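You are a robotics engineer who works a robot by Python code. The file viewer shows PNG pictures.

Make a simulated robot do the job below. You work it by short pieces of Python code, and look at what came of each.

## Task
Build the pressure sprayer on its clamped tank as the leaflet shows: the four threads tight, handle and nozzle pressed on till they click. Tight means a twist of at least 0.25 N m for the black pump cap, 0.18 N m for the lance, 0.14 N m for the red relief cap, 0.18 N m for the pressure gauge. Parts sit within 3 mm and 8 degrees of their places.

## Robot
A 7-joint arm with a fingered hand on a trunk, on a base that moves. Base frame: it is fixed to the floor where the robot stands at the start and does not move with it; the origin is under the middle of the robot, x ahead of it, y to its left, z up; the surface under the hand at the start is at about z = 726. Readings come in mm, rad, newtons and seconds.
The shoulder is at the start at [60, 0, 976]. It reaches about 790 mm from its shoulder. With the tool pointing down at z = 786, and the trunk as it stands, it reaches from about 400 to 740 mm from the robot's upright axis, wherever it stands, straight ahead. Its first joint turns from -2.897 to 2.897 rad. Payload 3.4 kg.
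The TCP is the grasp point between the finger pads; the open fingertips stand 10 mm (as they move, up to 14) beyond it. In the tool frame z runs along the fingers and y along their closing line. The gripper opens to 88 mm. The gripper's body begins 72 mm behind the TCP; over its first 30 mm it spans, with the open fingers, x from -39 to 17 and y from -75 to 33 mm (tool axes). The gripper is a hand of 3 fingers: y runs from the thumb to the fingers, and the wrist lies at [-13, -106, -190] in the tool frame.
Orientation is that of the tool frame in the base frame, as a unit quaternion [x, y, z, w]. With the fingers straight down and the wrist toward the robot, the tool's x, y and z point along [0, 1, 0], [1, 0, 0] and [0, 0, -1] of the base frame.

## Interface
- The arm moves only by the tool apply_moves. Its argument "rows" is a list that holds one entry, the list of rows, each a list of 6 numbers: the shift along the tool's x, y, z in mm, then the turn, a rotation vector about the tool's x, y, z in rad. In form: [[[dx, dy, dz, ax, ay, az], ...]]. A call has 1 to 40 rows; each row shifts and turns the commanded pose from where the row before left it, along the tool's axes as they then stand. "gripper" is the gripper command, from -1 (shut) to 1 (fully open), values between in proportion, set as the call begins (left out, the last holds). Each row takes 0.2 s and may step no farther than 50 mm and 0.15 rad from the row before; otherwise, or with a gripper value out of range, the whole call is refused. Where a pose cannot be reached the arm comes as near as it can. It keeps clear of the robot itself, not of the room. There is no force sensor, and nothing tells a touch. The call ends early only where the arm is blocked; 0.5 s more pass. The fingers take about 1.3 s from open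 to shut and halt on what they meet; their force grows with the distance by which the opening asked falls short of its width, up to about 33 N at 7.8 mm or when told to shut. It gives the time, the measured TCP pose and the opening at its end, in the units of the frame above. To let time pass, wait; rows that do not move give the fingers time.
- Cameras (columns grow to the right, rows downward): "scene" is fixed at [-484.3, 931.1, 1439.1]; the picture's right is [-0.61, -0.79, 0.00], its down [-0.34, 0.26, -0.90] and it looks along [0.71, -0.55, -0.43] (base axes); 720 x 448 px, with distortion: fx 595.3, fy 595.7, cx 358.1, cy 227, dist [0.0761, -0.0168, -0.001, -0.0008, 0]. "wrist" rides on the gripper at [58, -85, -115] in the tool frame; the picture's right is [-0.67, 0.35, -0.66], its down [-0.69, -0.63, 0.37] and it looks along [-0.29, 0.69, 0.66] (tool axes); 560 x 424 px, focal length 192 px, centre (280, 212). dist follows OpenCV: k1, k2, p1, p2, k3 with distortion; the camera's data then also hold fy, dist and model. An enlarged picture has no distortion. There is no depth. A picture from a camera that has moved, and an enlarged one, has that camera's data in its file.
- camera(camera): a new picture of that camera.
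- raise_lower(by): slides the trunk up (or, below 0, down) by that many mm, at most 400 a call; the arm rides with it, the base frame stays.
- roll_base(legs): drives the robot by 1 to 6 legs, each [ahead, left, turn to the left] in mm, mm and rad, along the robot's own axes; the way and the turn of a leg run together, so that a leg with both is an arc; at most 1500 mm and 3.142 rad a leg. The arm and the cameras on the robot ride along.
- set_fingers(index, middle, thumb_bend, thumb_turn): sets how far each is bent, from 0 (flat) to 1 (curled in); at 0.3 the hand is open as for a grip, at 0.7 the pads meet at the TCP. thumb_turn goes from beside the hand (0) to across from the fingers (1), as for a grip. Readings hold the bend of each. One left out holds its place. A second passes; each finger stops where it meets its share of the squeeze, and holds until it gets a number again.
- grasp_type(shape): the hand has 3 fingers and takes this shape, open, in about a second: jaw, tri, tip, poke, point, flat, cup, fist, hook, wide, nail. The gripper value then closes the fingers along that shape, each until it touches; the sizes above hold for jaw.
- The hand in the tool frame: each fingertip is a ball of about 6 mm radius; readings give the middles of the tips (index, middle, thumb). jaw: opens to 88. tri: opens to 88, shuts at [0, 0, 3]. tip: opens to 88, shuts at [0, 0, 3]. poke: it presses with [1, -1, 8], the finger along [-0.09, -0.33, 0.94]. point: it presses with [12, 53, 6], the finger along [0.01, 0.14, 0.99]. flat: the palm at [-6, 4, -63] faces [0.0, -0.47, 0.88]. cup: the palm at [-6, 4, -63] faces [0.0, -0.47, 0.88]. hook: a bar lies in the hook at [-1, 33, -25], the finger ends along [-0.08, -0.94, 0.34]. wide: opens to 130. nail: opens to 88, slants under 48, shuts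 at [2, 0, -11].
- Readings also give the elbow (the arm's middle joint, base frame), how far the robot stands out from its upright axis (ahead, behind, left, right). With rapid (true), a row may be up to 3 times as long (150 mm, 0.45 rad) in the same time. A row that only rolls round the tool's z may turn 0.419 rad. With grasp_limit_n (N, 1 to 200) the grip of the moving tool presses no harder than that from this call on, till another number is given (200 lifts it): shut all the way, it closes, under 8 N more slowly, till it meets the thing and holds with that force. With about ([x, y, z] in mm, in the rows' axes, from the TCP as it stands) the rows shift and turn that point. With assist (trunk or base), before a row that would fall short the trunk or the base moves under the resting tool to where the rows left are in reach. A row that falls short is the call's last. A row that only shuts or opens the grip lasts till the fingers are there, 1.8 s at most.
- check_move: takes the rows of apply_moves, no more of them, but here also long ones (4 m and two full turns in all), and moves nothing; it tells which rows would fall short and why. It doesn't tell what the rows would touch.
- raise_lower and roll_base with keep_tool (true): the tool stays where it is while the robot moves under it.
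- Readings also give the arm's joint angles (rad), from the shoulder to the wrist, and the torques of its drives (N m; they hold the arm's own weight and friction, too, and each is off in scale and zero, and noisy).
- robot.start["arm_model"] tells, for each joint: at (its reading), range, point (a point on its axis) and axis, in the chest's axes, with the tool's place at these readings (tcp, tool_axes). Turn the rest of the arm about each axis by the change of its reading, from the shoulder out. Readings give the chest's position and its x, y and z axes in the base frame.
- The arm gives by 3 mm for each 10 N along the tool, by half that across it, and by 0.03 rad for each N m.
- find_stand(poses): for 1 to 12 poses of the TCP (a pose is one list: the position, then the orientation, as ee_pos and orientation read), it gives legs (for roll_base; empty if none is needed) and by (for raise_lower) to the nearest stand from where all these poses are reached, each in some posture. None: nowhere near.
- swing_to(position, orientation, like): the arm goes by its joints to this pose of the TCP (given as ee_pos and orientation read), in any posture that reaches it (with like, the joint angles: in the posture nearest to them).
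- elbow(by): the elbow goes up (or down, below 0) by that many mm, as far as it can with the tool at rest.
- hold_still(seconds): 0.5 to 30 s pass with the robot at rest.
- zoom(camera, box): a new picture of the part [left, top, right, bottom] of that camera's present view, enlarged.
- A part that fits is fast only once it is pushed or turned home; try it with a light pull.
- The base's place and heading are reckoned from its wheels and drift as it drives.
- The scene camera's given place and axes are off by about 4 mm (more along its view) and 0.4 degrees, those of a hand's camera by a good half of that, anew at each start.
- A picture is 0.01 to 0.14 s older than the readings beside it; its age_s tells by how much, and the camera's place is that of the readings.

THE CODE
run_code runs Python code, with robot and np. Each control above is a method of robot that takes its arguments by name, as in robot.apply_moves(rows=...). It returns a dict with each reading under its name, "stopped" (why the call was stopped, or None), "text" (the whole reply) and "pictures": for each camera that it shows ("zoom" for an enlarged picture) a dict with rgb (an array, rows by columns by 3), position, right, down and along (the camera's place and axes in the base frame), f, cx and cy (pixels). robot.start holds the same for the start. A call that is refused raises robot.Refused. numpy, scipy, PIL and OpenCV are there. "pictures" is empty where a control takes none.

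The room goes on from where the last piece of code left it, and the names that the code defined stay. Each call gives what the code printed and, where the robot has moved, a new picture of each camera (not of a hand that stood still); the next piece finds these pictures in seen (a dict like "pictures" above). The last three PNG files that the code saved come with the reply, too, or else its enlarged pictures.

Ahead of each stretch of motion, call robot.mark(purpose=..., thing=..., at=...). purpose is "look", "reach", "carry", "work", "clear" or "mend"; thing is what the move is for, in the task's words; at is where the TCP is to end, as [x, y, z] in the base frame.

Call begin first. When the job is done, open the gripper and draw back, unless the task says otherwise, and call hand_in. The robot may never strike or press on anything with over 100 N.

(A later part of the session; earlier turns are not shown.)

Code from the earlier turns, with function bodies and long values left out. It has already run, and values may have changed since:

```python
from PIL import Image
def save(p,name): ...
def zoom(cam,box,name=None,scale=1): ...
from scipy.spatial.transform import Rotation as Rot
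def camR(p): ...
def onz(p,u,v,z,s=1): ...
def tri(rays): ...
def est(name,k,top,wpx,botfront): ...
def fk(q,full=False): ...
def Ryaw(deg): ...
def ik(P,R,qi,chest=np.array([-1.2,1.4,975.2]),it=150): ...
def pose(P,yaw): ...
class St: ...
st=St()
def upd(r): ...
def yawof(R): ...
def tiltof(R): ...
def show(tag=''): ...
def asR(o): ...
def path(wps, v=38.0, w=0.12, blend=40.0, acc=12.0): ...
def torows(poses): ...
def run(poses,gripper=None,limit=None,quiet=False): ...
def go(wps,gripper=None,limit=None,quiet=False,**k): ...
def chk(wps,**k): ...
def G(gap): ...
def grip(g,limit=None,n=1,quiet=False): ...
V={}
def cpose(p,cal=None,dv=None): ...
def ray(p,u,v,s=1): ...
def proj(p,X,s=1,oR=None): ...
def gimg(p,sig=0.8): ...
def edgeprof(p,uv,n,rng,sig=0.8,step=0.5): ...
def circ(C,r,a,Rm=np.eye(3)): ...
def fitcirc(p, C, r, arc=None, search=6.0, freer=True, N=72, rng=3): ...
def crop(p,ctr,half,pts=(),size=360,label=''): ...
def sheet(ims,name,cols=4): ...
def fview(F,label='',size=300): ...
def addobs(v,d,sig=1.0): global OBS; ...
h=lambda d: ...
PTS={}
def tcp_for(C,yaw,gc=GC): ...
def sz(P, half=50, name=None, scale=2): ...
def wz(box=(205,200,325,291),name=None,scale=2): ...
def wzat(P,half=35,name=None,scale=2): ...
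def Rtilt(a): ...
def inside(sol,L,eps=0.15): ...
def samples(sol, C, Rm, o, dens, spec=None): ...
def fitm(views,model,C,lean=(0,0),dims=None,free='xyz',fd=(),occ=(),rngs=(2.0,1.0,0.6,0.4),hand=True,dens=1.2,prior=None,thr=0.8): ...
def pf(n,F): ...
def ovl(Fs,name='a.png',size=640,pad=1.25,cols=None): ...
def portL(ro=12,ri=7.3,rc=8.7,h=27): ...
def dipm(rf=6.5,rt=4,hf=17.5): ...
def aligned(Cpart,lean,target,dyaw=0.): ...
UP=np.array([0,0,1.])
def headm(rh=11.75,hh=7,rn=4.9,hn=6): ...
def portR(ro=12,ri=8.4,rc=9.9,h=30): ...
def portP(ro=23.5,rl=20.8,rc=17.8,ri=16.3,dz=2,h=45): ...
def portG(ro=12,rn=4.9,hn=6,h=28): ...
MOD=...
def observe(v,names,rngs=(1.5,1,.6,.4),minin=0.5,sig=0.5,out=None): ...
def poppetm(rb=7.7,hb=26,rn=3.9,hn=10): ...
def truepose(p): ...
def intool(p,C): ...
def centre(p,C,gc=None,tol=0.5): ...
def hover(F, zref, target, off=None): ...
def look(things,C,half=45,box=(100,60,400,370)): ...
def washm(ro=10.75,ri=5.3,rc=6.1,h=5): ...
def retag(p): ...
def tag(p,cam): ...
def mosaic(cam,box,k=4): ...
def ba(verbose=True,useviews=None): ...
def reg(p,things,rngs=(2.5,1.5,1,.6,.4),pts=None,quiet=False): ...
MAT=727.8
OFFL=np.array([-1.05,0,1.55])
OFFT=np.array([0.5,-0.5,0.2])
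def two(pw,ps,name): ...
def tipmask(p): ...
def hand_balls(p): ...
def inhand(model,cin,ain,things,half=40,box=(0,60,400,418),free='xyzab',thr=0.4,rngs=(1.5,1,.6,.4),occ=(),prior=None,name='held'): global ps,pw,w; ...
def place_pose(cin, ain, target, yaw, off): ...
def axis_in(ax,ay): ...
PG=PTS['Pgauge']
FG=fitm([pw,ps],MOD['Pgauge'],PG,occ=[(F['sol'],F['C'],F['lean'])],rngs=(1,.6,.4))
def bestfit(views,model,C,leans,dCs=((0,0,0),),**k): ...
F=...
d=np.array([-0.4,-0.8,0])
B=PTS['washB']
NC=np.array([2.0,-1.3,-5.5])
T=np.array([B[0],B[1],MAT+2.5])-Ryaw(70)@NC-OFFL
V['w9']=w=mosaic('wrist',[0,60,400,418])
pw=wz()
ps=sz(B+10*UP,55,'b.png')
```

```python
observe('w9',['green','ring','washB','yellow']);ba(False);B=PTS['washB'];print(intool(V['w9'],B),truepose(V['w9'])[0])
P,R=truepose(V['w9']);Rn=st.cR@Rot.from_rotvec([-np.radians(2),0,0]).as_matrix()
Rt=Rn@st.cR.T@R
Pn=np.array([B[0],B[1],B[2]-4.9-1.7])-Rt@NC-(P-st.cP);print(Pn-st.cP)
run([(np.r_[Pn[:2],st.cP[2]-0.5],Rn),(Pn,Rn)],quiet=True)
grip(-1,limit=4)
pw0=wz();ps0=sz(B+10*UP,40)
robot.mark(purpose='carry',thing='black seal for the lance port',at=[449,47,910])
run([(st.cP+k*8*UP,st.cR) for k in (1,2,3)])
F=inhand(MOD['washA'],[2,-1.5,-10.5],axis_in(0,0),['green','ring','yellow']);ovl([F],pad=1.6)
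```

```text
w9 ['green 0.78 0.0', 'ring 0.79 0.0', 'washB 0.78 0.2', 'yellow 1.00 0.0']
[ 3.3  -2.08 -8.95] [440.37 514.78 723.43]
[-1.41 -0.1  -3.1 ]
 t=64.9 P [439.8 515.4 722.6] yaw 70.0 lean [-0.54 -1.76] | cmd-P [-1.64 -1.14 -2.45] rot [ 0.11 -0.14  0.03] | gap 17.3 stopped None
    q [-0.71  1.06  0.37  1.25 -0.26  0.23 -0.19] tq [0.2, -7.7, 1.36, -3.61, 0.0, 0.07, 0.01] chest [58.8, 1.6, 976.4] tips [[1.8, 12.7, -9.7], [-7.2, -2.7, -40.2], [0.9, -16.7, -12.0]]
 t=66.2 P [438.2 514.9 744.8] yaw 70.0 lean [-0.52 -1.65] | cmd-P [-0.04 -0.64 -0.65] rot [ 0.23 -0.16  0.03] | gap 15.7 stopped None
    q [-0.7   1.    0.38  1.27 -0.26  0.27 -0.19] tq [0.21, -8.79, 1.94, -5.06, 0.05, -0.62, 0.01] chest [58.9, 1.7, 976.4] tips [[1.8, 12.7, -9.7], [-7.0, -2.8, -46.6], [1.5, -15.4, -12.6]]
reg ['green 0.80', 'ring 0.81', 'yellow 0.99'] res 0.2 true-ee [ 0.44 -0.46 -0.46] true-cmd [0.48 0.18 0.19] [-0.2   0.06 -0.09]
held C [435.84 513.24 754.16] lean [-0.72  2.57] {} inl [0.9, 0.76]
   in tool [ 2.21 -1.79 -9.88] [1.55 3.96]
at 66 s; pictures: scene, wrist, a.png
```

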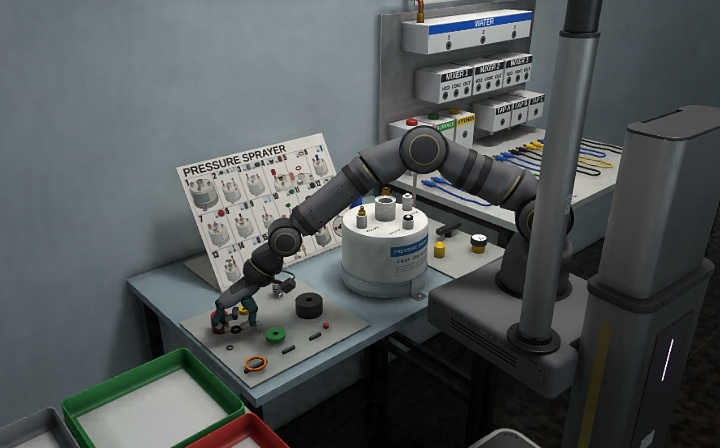

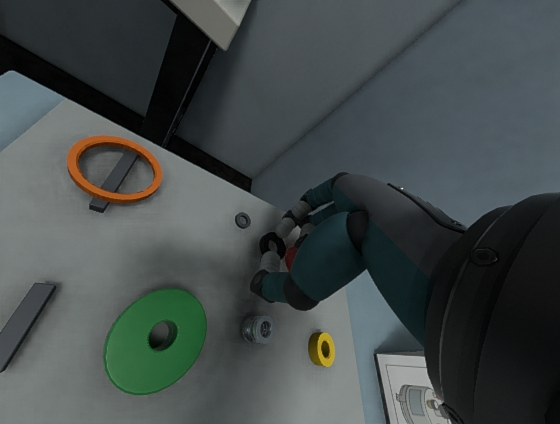

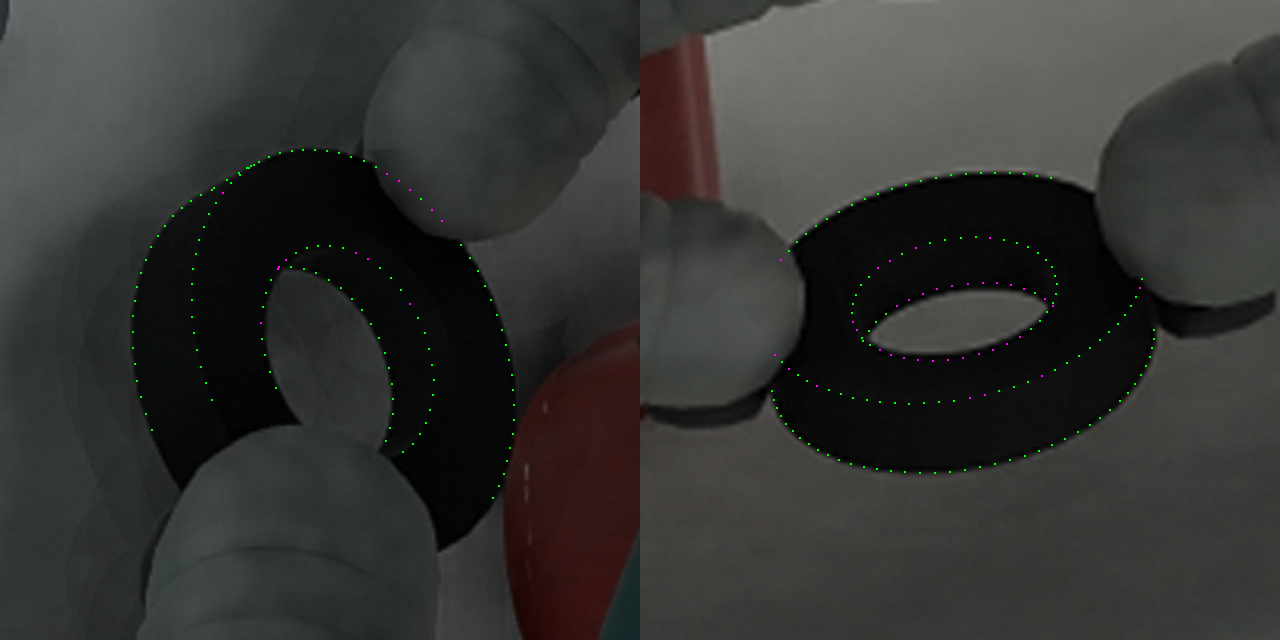

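```python
PL=PTS['Plance'];MOD['head']=headm(11.2,7.9,4.8,6.1);HEAD=PL+[-0.1,0.2,7.9]
cin=F['cin'];ain=axis_in(2.5,4)
P1,R1=place_pose(cin,ain,HEAD+(6.1+4.8+3.5)*UP,58,np.array([0.4,-0.3,0.9]));print(P1)
OFF=OFFT
go([(st.cP+[0,-10,60],70),((440,290,960),64),(P1+[0,30,42],R1),(P1,R1,14)],blend=[30,70,30],v=44)
F=inhand(MOD['washA'],cin,ain,['Ppump','green','ring','yellow','Prelief'],box=(0,10,400,418))
F=bestfit([pw,ps],MOD['washA'],F['C'],[F['lean'],(-5,3),(5,-3),(-10,7)],[(0,0,0),(0,0,-.8)],rngs=(1.5,1,.6,.4),thr=0.4);pf('washer',F)
FH=fitm([pw,ps],MOD['head'][:3],HEAD,occ=[(F['sol'],F['C'],F['lean'])],rngs=(1.5,1,.6,.4));pf('head',FH);print(HEAD)
ovl([F,FH],pad=1.4)
```

```text
[452.19  48.83 917.95]
 t=70.5 P [452.1  49.  919.6] yaw 58.1 lean [ 0.07 -4.78] | cmd-P [ 0.09 -0.17 -1.65] rot [-0.06 -0.05 -0.17] | gap 0.1 stopped None
    q [ 0.57 -0.08  0.34  2.21  0.89  0.99 -1.73] tq [0.11, -2.62, -0.46, -4.65, 0.25, 0.05, 0.0] chest [58.6, 0.1, 975.1] tips [[3.0, 2.3, -11.1], [-7.0, -2.8, -46.6], [1.8, -5.5, -11.7]]
reg ['Ppump 0.84', 'green 0.75', 'ring 0.46', 'yellow 0.60', 'Prelief 0.68'] res 0.6 true-ee [ 0.36  0.25 -0.41] true-cmd [0.27 0.42 1.24] [ 0.06 -0.03  0.18]
held C [449.81  47.96 928.35] lean [ 4.89 -1.71] {} inl [0.38, 0.58]
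   in tool [ 1.97 -1.84 -9.23] [-2.56  5.18]
washer C [449.82  47.89 928.36] lean [ 4.79 -0.96] {} inl [0.42, 0.63]
head C [450.56  47.22 914.2 ] lean [0. 0.] {} inl [0.65, 0.68]
[449.76  47.37 914.27]
at 71 s; pictures: scene, wrist, a.png
```

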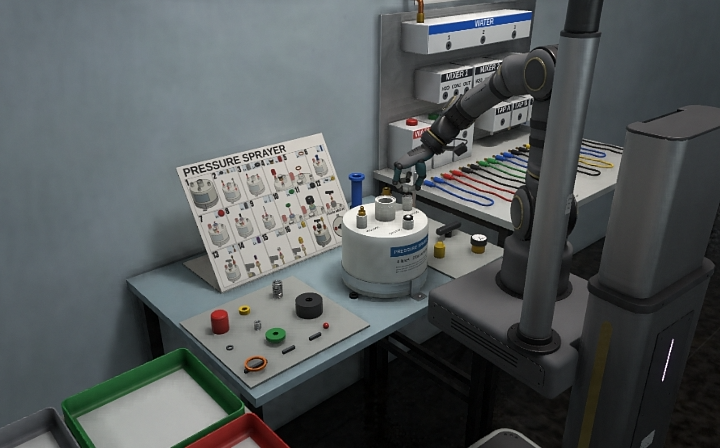

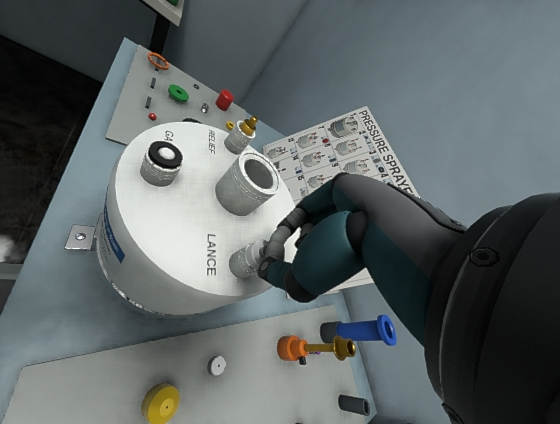

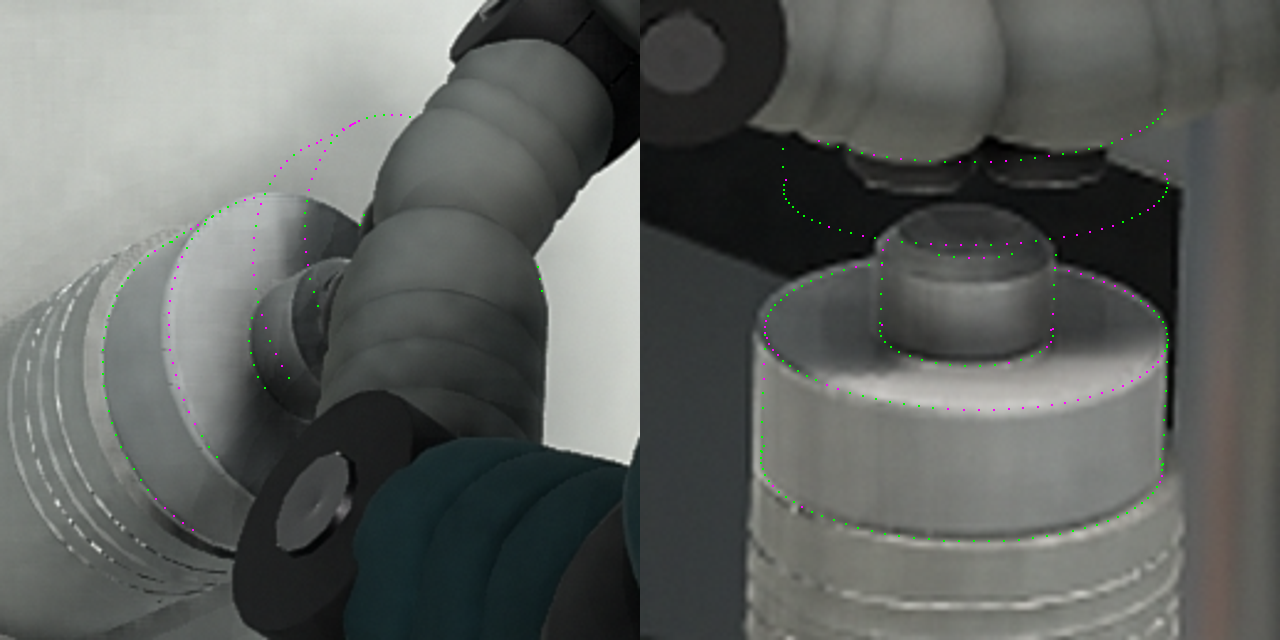

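```python
ps=tag(zoom('scene',[323,276,387,316],'a.png',2),'scene')
V['sL2']=mosaic('scene',[170,265,385,400],6);Image.fromarray(V['sL2']['rgb']).save('b.png')
print(onz(ps,720,450,728,2))
```

```text
[417.61 228.26 728.  ]
at 71 s; pictures: a.png, b.png
```

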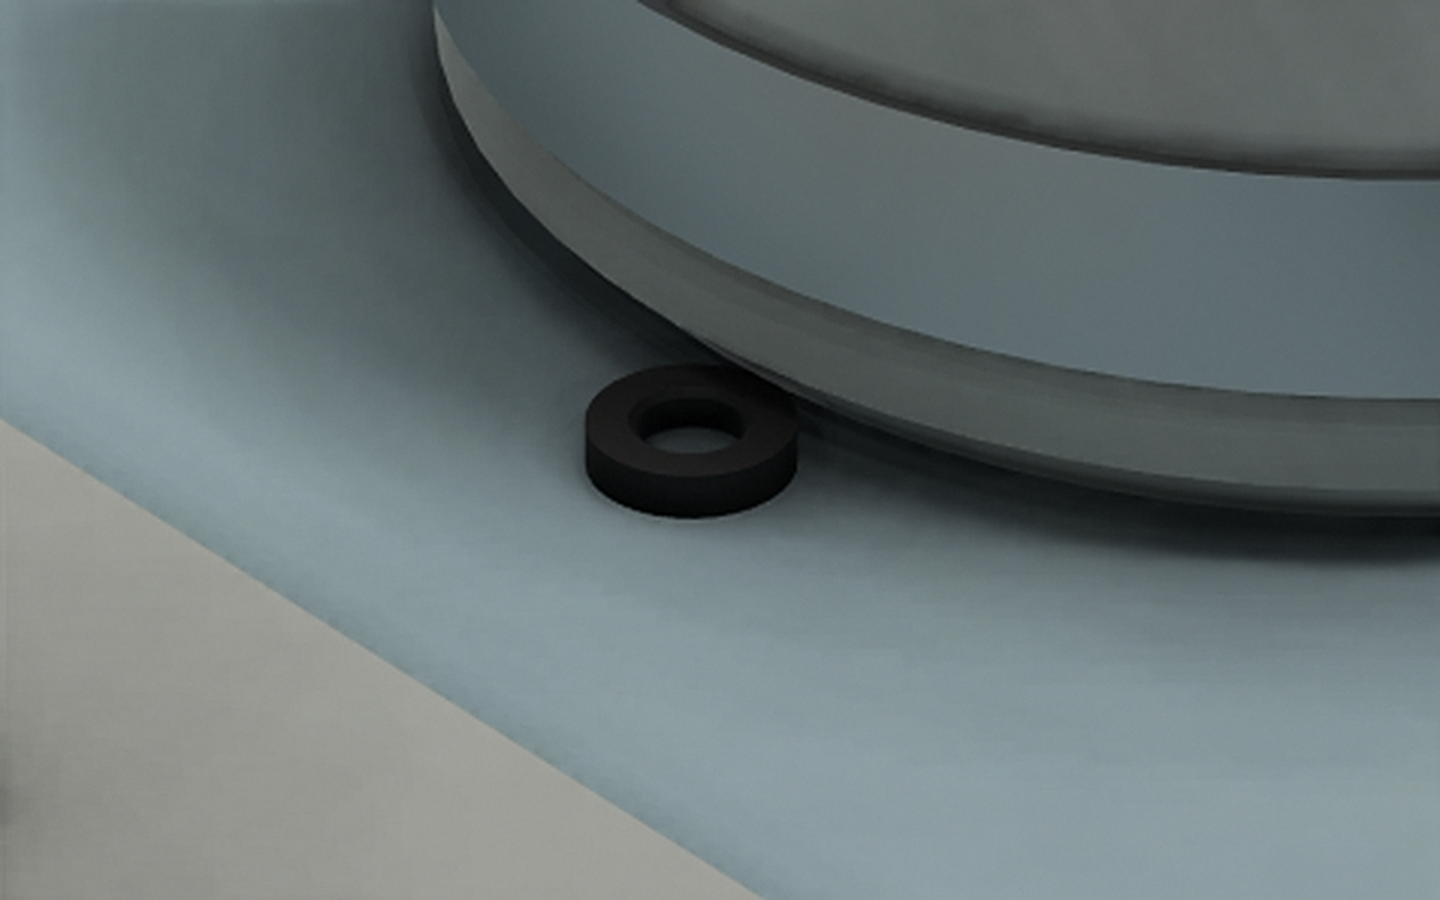

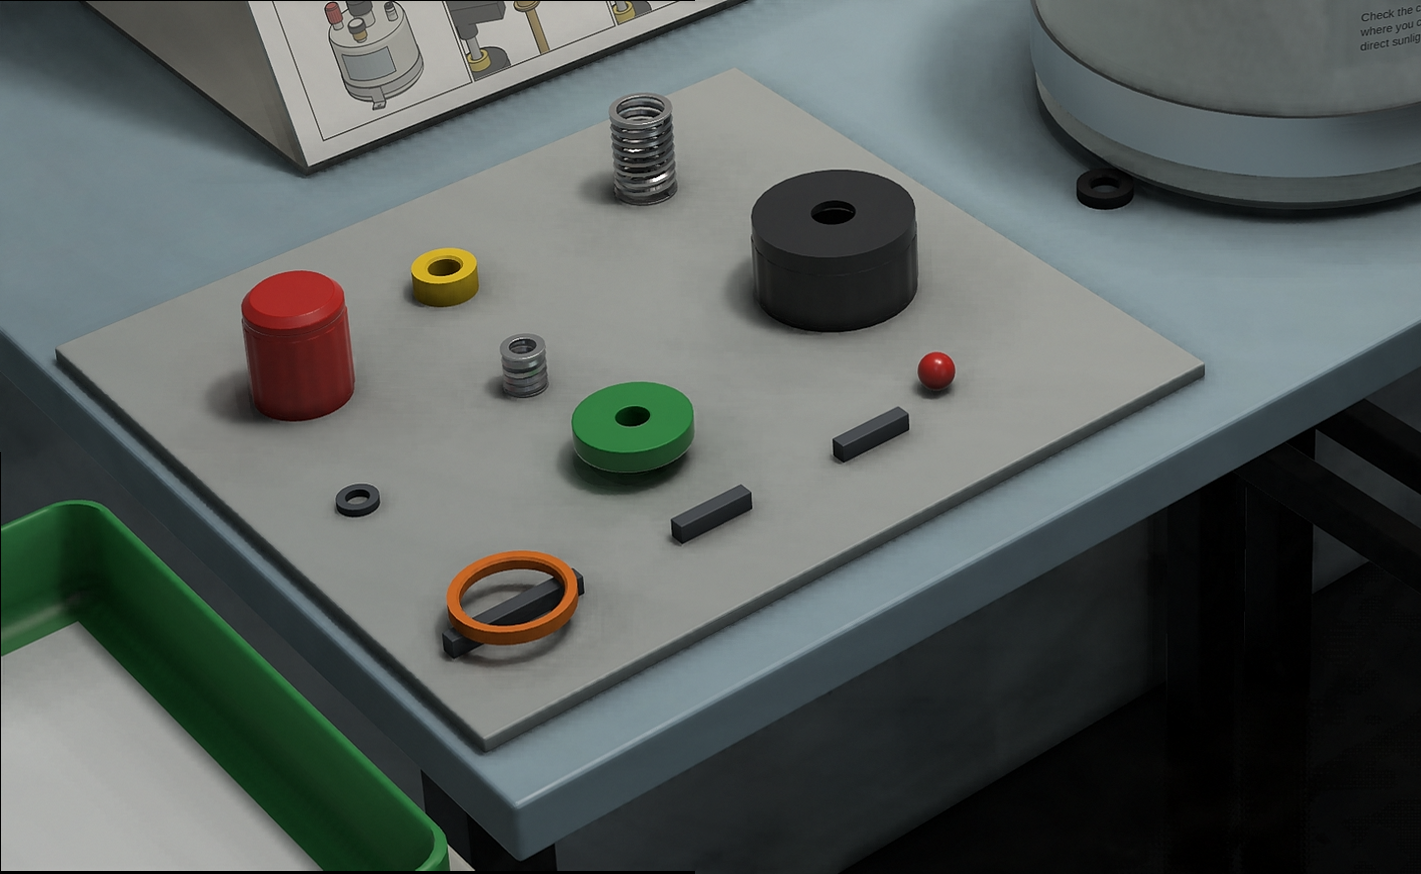

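```python
pc=sz(PTS['matLfr'],25,'a.png')
PTS.pop('washB_old',None)
Ct=PTS['Ppump'].copy()
def tankm(r=100,rb=102,zb=-170,rt=96): return [(0,rt,-46,-45,'t'),(0,r,-150,-55,'s'),(0,rb,-185,zb,'ts')]
Ft=fitm([V['s2'],V['w4']],tankm,Ct,dims=dict(r=100,rb=102,zb=-165,rt=96),free='',fd=('r','rb','zb','rt'),rngs=(5,3,2,1),hand=False);pf('tank',Ft)
for z in (727.5,728.5):
    F=fitm([ps],MOD['washA'],onz(ps,692,420,z,2),free='xy',rngs=(1,.6,.4),hand=False,thr=0.4);pf('w',F);print(np.linalg.norm(F['C'][:2]-Ct[:2]))
ovl([Ft],'b.png')
print('bars',[onz(V['sL2'],*uv,735.5) for uv in ((838,441),(904,410),(677,521),(747,488))])
print(PTS['matLfr'],PTS['matLbr'],PTS['tabbr'],PTS['bolt'])
```

```text
tank C [445.21 119.06 926.42] lean [0. 0.] {'r': 99.95, 'rb': 101.96, 'zb': -159.61, 'rt': 96.42} inl [0.52, 0.34]
w C [424.54 226.66 727.5 ] lean [0. 0.] {} inl [0.78]
109.56808370847868
w C [423.26 227.63 728.5 ] lean [0. 0.] {} inl [0.8]
110.76603434926501
bars [array([341.32, 401.74, 735.5 ]), array([342.2 , 374.69, 735.5 ]), array([337.31, 466.07, 735.5 ]), array([338.22, 439.14, 735.5 ])]
[310.95 270.92 726.68] [583.79 287.96 726.75] [ 874.45 -191.8   721.4 ] [329.48 111.66 725.83]
at 71 s; pictures: a.png, b.png
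```

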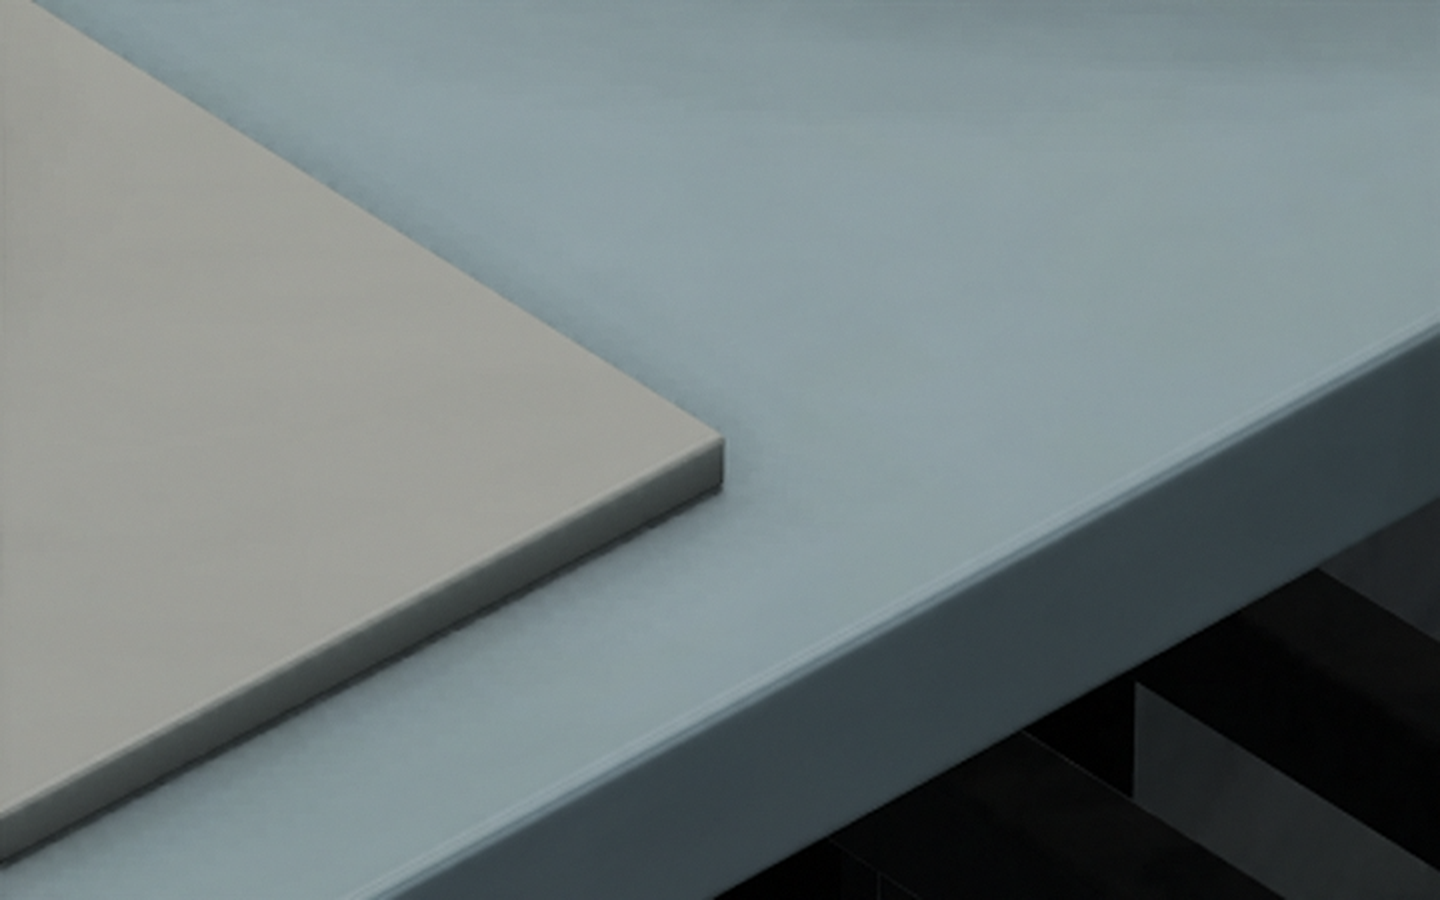

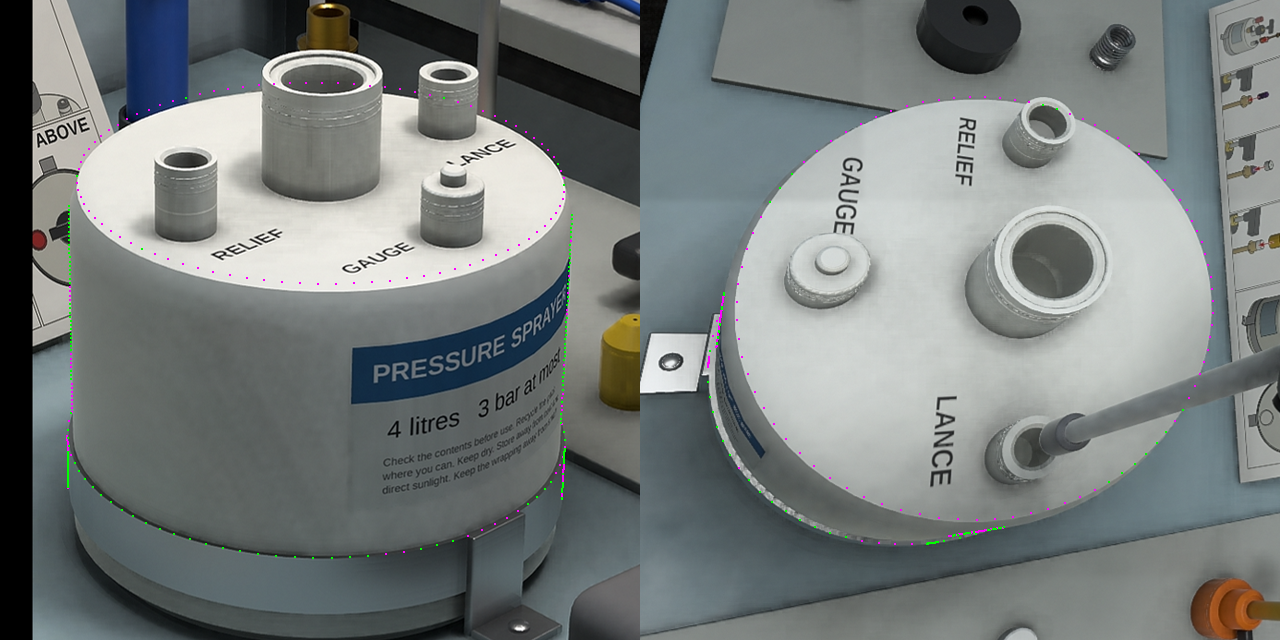

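```python
TAB=721.8
Wt=np.array([424.8,226.5,727.3]);nrm=np.r_[(Wt-Ct)[:2]/np.linalg.norm((Wt-Ct)[:2]),0];tan=np.array([nrm[1],-nrm[0],0])
Rp=Rot.from_rotvec(-tan*np.radians(33)).as_matrix()@Ryaw(14);print('up axis',-Rp[:,2])
PK=np.array([1.5,1,2.4])
Th=Wt+[0,0,22]+8*nrm-Rp@PK
robot.mark(purpose='mend',thing='black seal for the lance port',at=(Wt+2.5*UP).tolist())
wp1=[(st.cP+[0,5,42],58,25),((428,230,965),45),((418,295,880),Rot.from_rotvec(-tan*np.radians(18)).as_matrix()@Ryaw(28))]
chk(wp1+[(Th+[0,0,50]+20*nrm,Rp),(Th,Rp,14)],blend=[22,60,40,25])
for P_,R_ in ((Th,Rp),(Th+[-80,8,-20],Rp),(np.array([342,241,717]),Ryaw(12)),(np.array([342,388,735]),Ryaw(20))):
    q,e,ea=ik(P_,R_,st.q,chest=np.array([59,1,975.5]));print(q,e,ea,'pts',(fk(q,True)[2][[3,5]]+[59,1,975.5]).round(0).tolist())
```

```text
up axis [-0.1   0.54  0.84]
19 every row is in reach
fingertips at the last pose, as now bent (base frame): [[422.0, 243.0, 761.0], [416.0, 252.0, 796.0], [415.0, 241.0, 762.0]]
[ 1.13 -1.09  2.01  2.06  0.26  0.47  0.53] 1.9895196601282805e-13 1.8032613317643423e-14 pts [[46.0, 228.0, 1085.0], [303.0, 301.0, 921.0]]
[ 0.88 -1.08  2.06  2.16  0.22  0.54  0.77] 2.1457920056692358e-13 1.7355180149970058e-14 pts [[-8.0, 203.0, 1084.0], [223.0, 309.0, 901.0]]
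[ 0.85 -1.06  1.98  2.5   2.1   0.35 -0.77] 1.8198773652309366e-13 2.2851347472803148e-14 pts [[-10.0, 197.0, 1092.0], [241.0, 207.0, 907.0]]
[-0.48  0.8   0.82  2.01  1.38 -0.92 -1.01] 1.797546735911271e-13 2.0069663928694074e-14 pts [[288.0, 117.0, 1140.0], [247.0, 340.0, 925.0]]
at 71 s; pictures: scene, wrist
```

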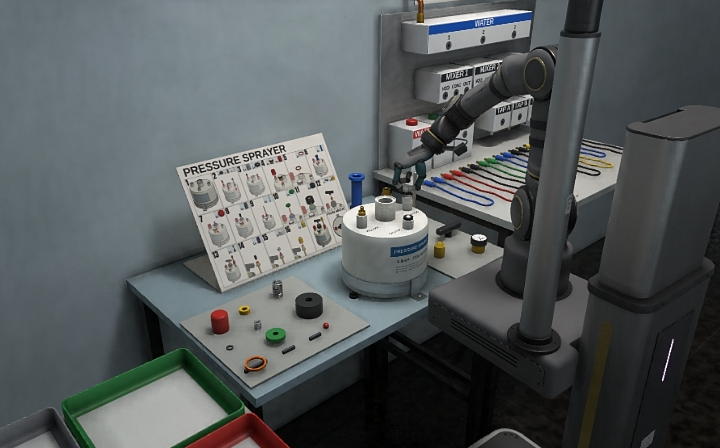

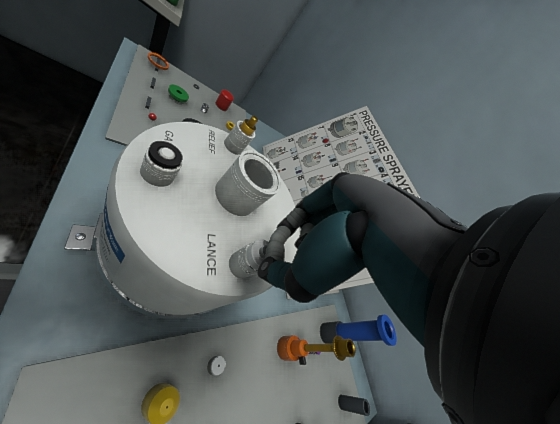

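```python
go(wp1,blend=[22,60],limit=8)
r=robot.grasp_type(shape='poke');upd(r);print(r['fingertips'],r['bend'])
PK=np.array(r['fingertips'][0]);Th=Wt+[0,0,22]+8*nrm-Rp@PK
go([(Th+[0,0,45]+18*nrm,Rp),(Th,Rp,14)],blend=25)
print(st.r['elbow'])
w=mosaic('wrist',[0,10,400,418]);Image.fromarray(w['rgb']).resize((1100,1100)).save('a.png');ps=sz(Wt+25*UP,70,'b.png')
```

```text
t=74.7 P [418.6 297.1 880.7] yaw 27.3 lean [-3.25 17.26] | cmd-P [-0.6 -2.1 -0.7] rot [-0.13 -0.09 -0.08] | gap 0.1 stopped None
    q [-0.31  0.24  0.72  2.   -0.96  0.81  1.04] tq [-0.22, -3.91, 0.45, -5.13, -0.28, 0.0, 0.06] chest [58.6, 0.6, 975.4] tips [[4.3, 1.8, -10.3], [-7.3, -2.0, -48.8], [1.8, -5.5, -11.7]]
[[1.5, 2.7, 3.1], [-8.8, -2.4, -37.3], [10.8, 0.9, -30.3]] [0.68, 0.91, 1.0, 0.91]
 t=78.6 P [419.8 234.8 753. ] yaw 13.6 lean [-5.48 30.7 ] | cmd-P [ 0.89 -0.63 -0.2 ] rot [ 0.07 -0.47 -0.09] | gap 0.1 stopped None
    q [-0.58  0.63  0.48  2.06 -1.44  1.07  1.66] tq [0.17, -5.58, 0.83, -2.89, -0.27, 0.39, 0.04] chest [58.4, 0.8, 975.9] tips [[1.5, 0.4, 3.1], [-7.0, -3.4, -39.1], [5.2, -1.6, -35.5]]
[257.0, 110.0, 1168.3]
at 79 s; pictures: scene, wrist, a.png, b.png
```

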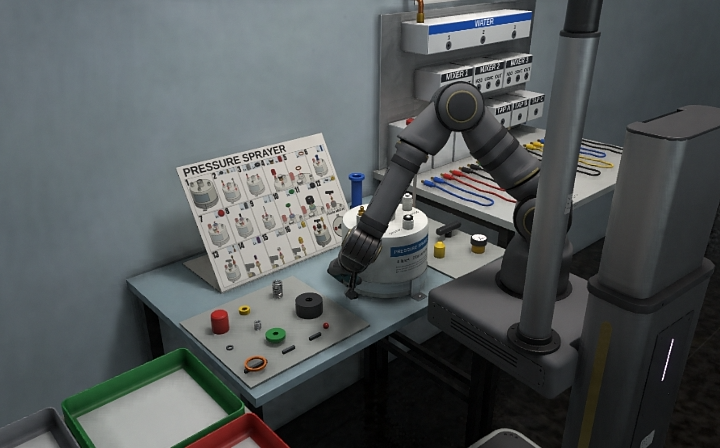

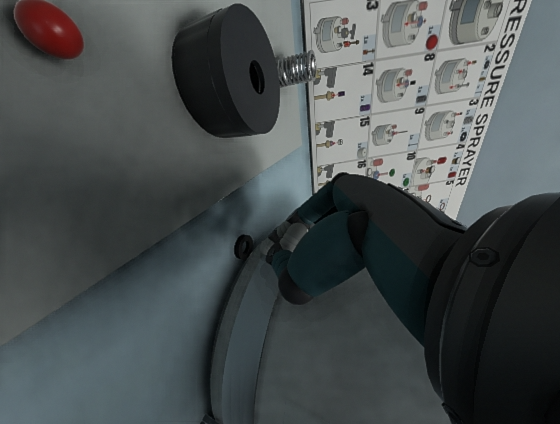

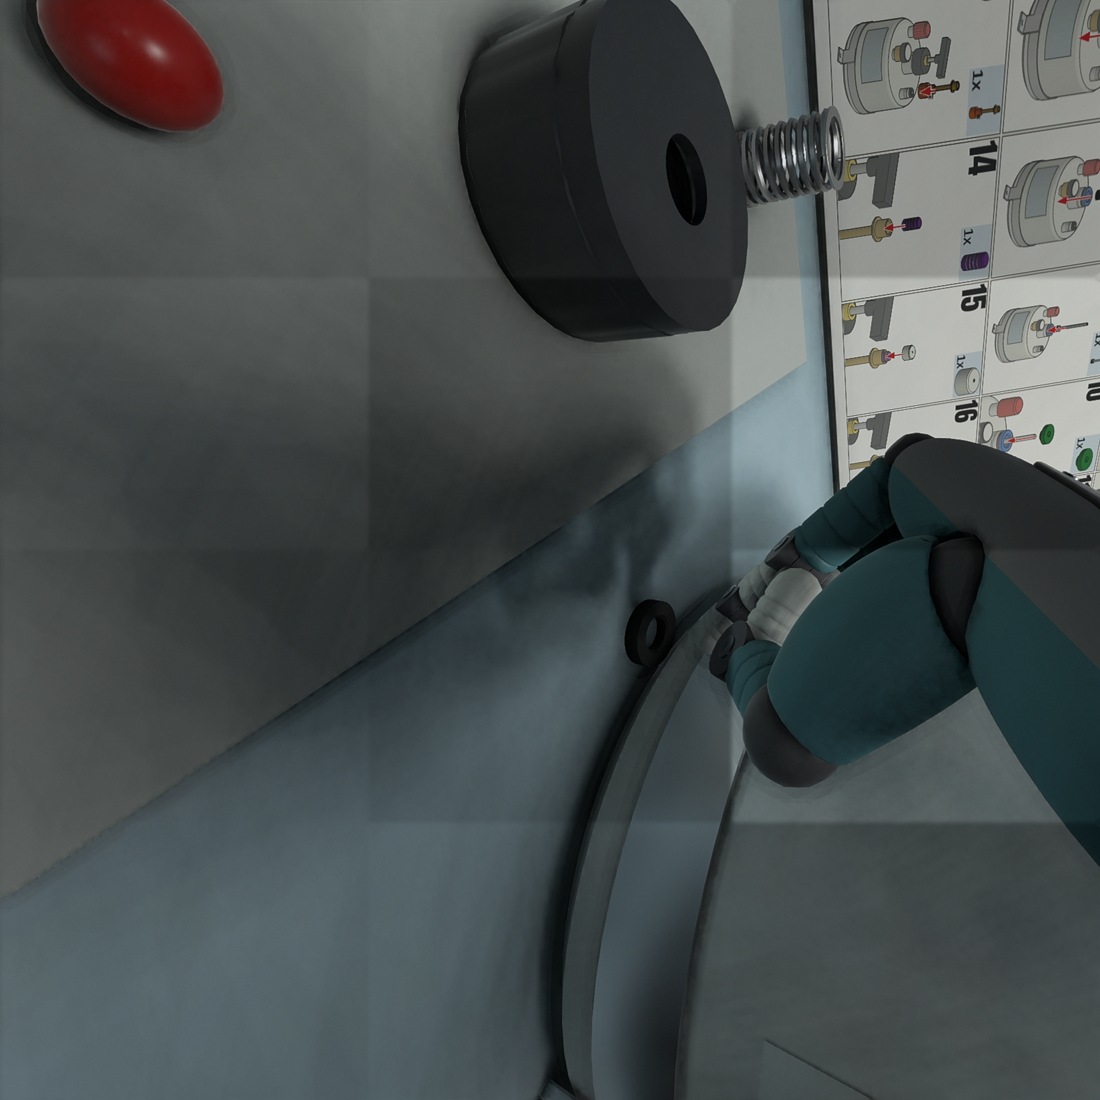

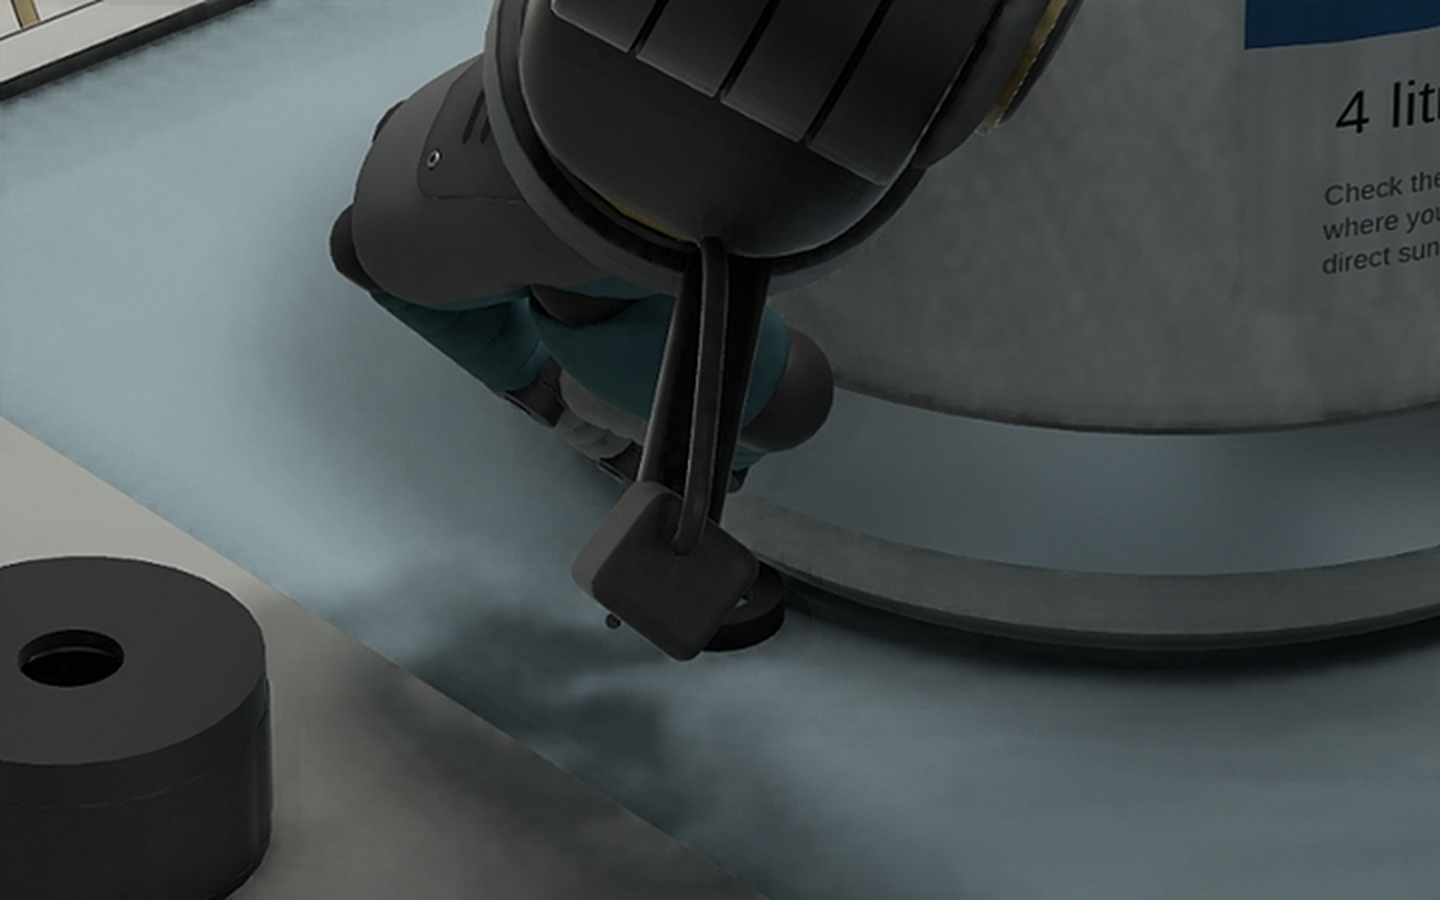

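```python
reg(w,['cap'],pts=dict(matLbr=(806*1648/1100,363*1648/1100)))
F=fitm([w,V['sL2']],MOD['washA'],Wt,rngs=(2.5,1.5,1,.6,.4),hand=False,thr=0.4);pf('seal',F);Wt=F['C'].copy();print(np.linalg.norm((Wt-Ct)[:2]))
P,R=truepose(w);PK=np.array([1.5,0.8,3.1]);print('tip',P+R@PK)
pw=wz();pw['dv']=w['dv']
ims=ovl([F],None,500,2)+[crop(pw,proj(pw,P+R@PK),120,[proj(pw,P+R@PK)],500)];sheet(ims,'a.png')
```

```text
reg ['cap 0.66'] res 1.6 true-ee [ 2.01 -1.55  0.14] true-cmd [ 1.13 -0.92  0.34] [-0.04  0.47  0.07]
seal C [428.55 223.65 724.33] lean [0. 0.] {} inl [0.55, 0.69]
105.90257306245104
tip [422.56 233.   749.69]
at 79 s; pictures: a.png
```

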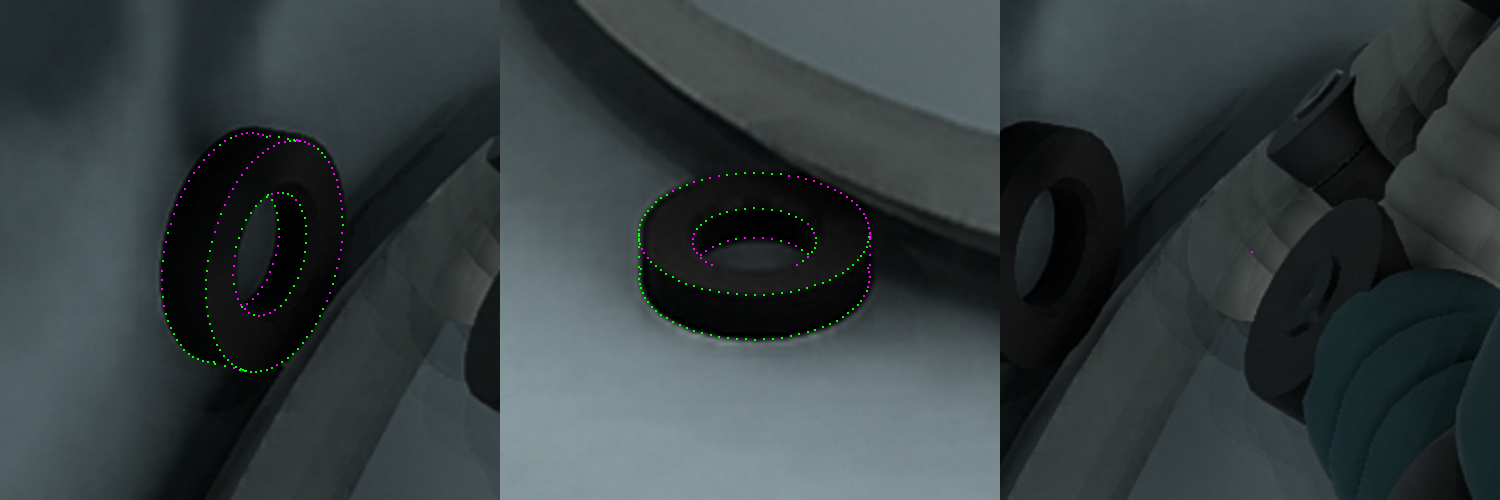

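```python
for v in (w,V['sL2']):
    o,_=cpose(v);C0=o+(Wt-o)*(727.1-o[2])/(Wt[2]-o[2])
    F=fitm([v],MOD['washA'],C0,free='xy',rngs=(1.5,1,.6,.4),hand=False,thr=0.4);pf('seal',F)
    if v is w: Ww=F['C'].copy()
F=fitm([w],MOD['washA'],Ww,free='xyz',rngs=(.6,.4),hand=False,thr=0.4);pf('seal by size',F)
```

```text
seal C [425.67 226.66 727.1 ] lean [0. 0.] {} inl [0.77]
seal C [424.97 226.23 727.1 ] lean [0. 0.] {} inl [0.79]
seal by size C [426.17 226.21 726.62] lean [0. 0.] {} inl [0.78]
at 79 s; pictures: none, as the robot has not moved
```

```python
Wt=np.array([425.4,226.4,727.1])
d=Wt+1.0*nrm+2.6*UP-(P+R@PK);print(d)
Pin=st.cP+d
go([(Pin+7*UP,Rp,6),(Pin,Rp,3)],blend=3)
pw=wz(name='a.png');ps=sz(Wt+10*UP,40,'b.png')
```

```text
[  2.65  -5.61 -19.99]
 t=80.0 P [422.7 229.3 734. ] yaw 13.6 lean [-5.48 30.7 ] | cmd-P [ 0.64 -0.74 -1.2 ] rot [ 0.07 -0.47 -0.09] | gap 0.1 stopped None
    q [-0.59  0.68  0.45  2.06 -1.49  1.06  1.71] tq [-0.12, -5.74, 0.98, -3.21, -0.25, 0.44, 0.04] chest [58.4, 0.8, 975.9] tips [[1.5, 0.4, 3.1], [-7.0, -3.4, -39.1], [5.2, -1.6, -35.5]]
at 80 s; pictures: scene, wrist, a.png, b.png
```

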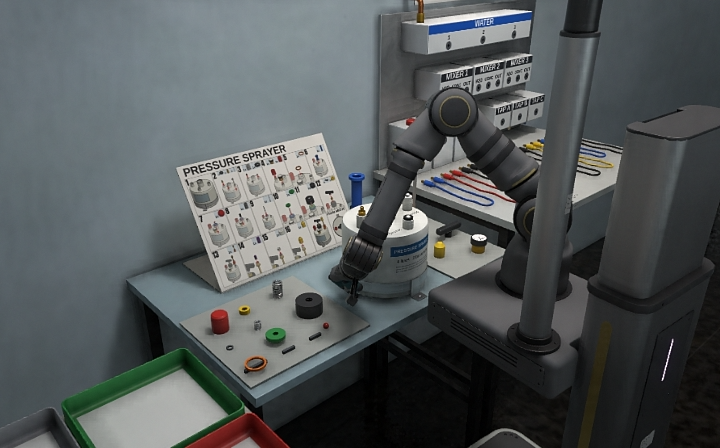

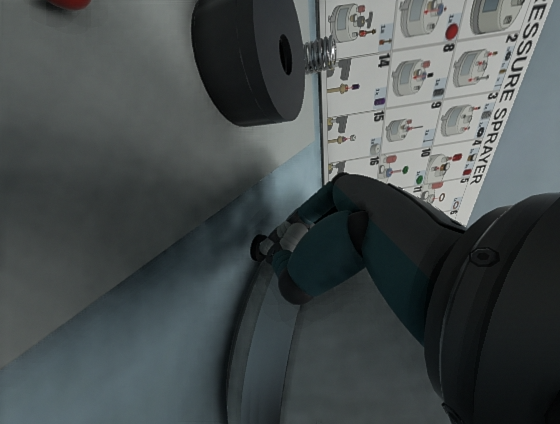

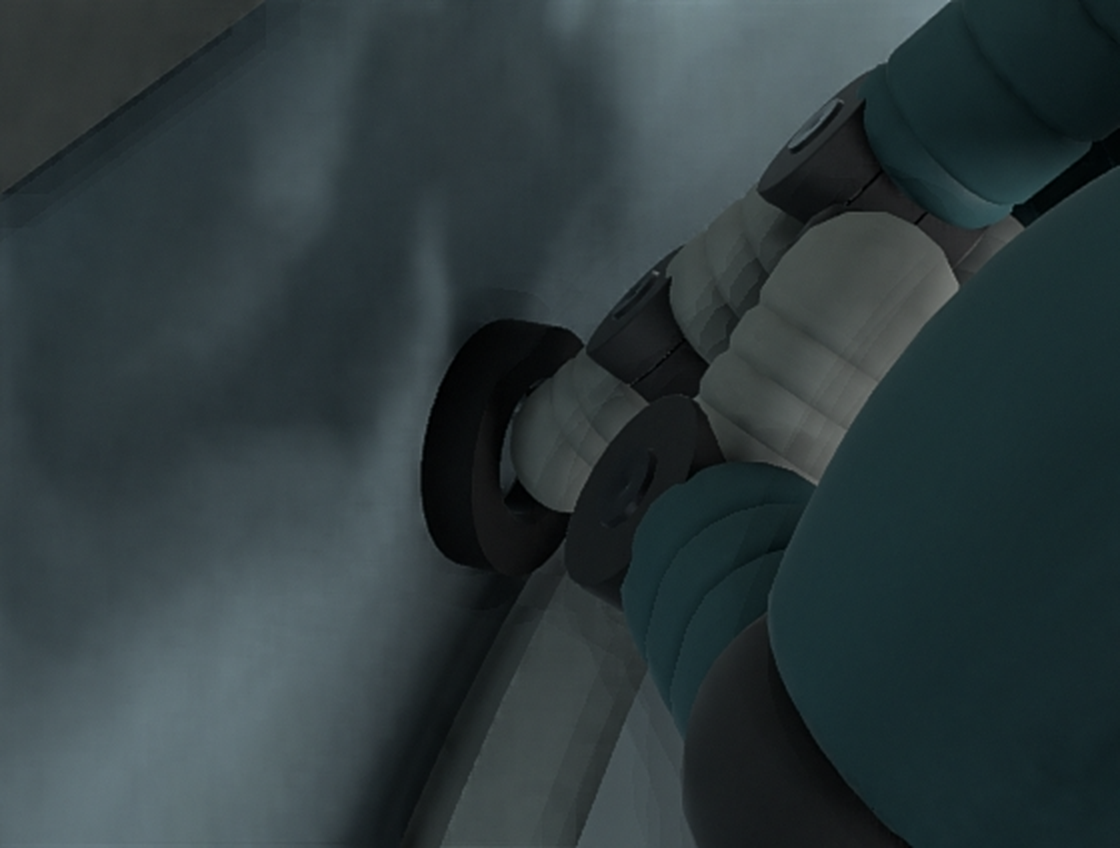

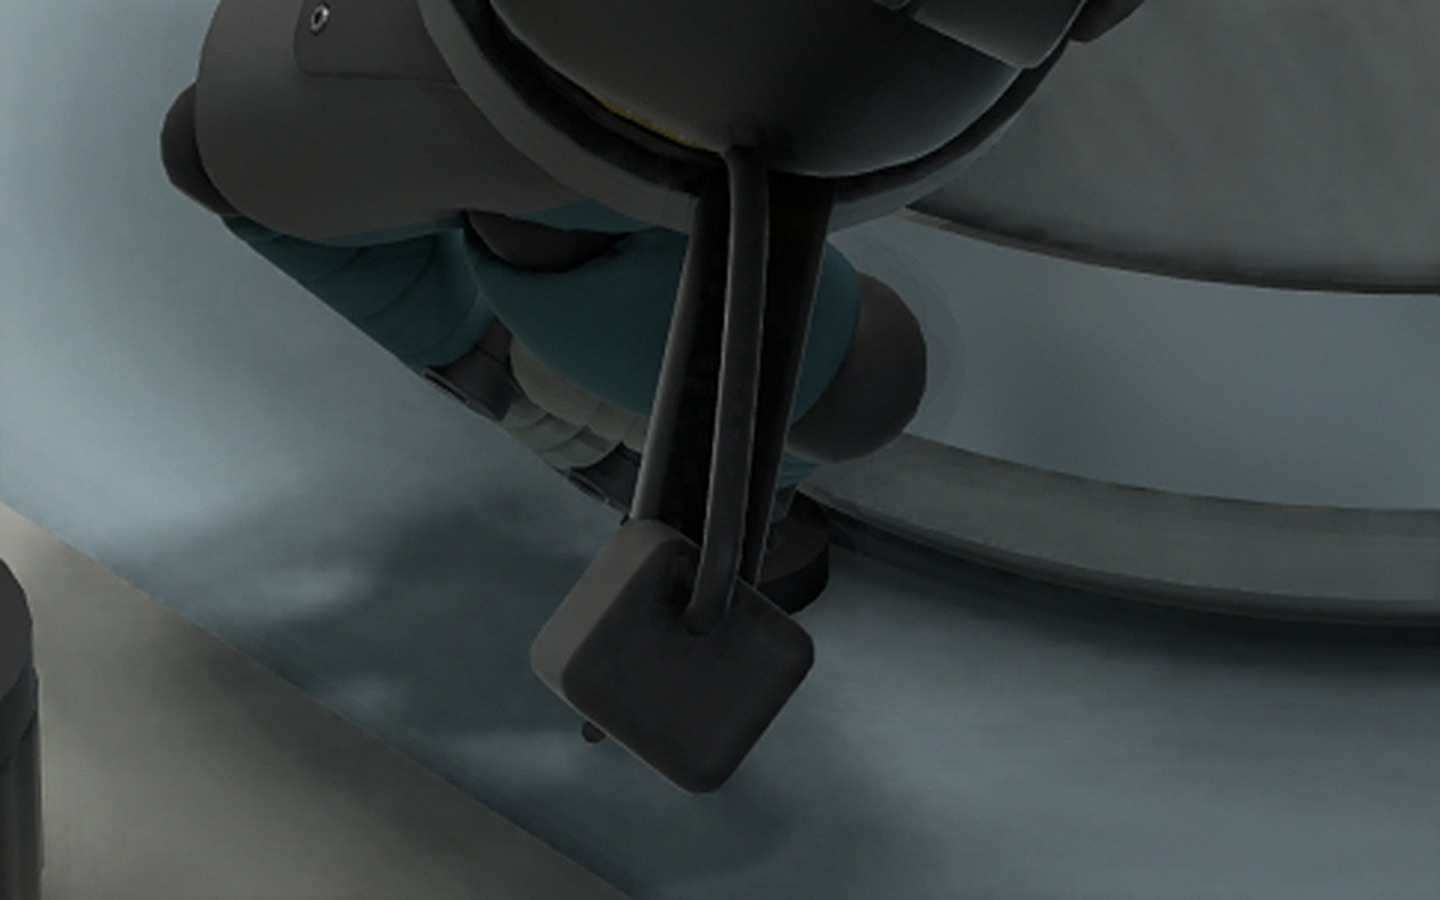

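```python
W2=np.array([392,257,727.1]);dd=W2-Wt-nrm;dd[2]=-0.5
Rn=Rot.from_rotvec(-np.array([0.997,0.07,0])*np.radians(5)).as_matrix()@Ryaw(5)
go([(Pin+dd,Rp,7)],acc=4)
pw=wz(name='a.png')
go([(st.cP+[0,2,14],Rp,10),(np.array([392,258,765.]),Rn)],blend=7)
r=robot.grasp_type(shape='nail');upd(r)
w=mosaic('wrist',[0,10,400,418]);Image.fromarray(w['rgb']).resize((1100,1100)).save('b.png');ps=sz(W2+25*UP,70,'c.png')
```

```text
t=82.3 P [391.1 258.3 733.2] yaw 13.6 lean [-5.48 30.7 ] | cmd-P [-0.97 -0.13 -0.9 ] rot [ 0.07 -0.47 -0.09] | gap 0.1 stopped None
    q [-0.68  0.72  0.49  2.02 -1.42  1.14  1.74] tq [-0.09, -6.34, 1.58, -2.55, -0.09, 0.29, 0.0] chest [58.4, 0.9, 975.9] tips [[2.3, -1.4, 2.3], [-7.0, -3.4, -39.1], [5.1, -3.2, -35.4]]
 t=84.6 P [393.9 258.7 766.1] yaw 4.9 lean [-0.04  4.86] | cmd-P [-1.9 -0.7 -1.1] rot [-0.12 -0.29  0.15] | gap 0.1 stopped None
    q [-0.48  0.39  0.52  2.28 -1.48  0.7   2.1 ] tq [0.64, -4.96, 0.75, -3.16, -0.24, 0.21, 0.04] chest [58.3, 0.7, 975.9] tips [[1.9, 0.3, 3.2], [-7.0, -3.4, -39.1], [4.5, -1.4, -34.2]]
at 86 s; pictures: scene, wrist, a.png, b.png, c.png
```

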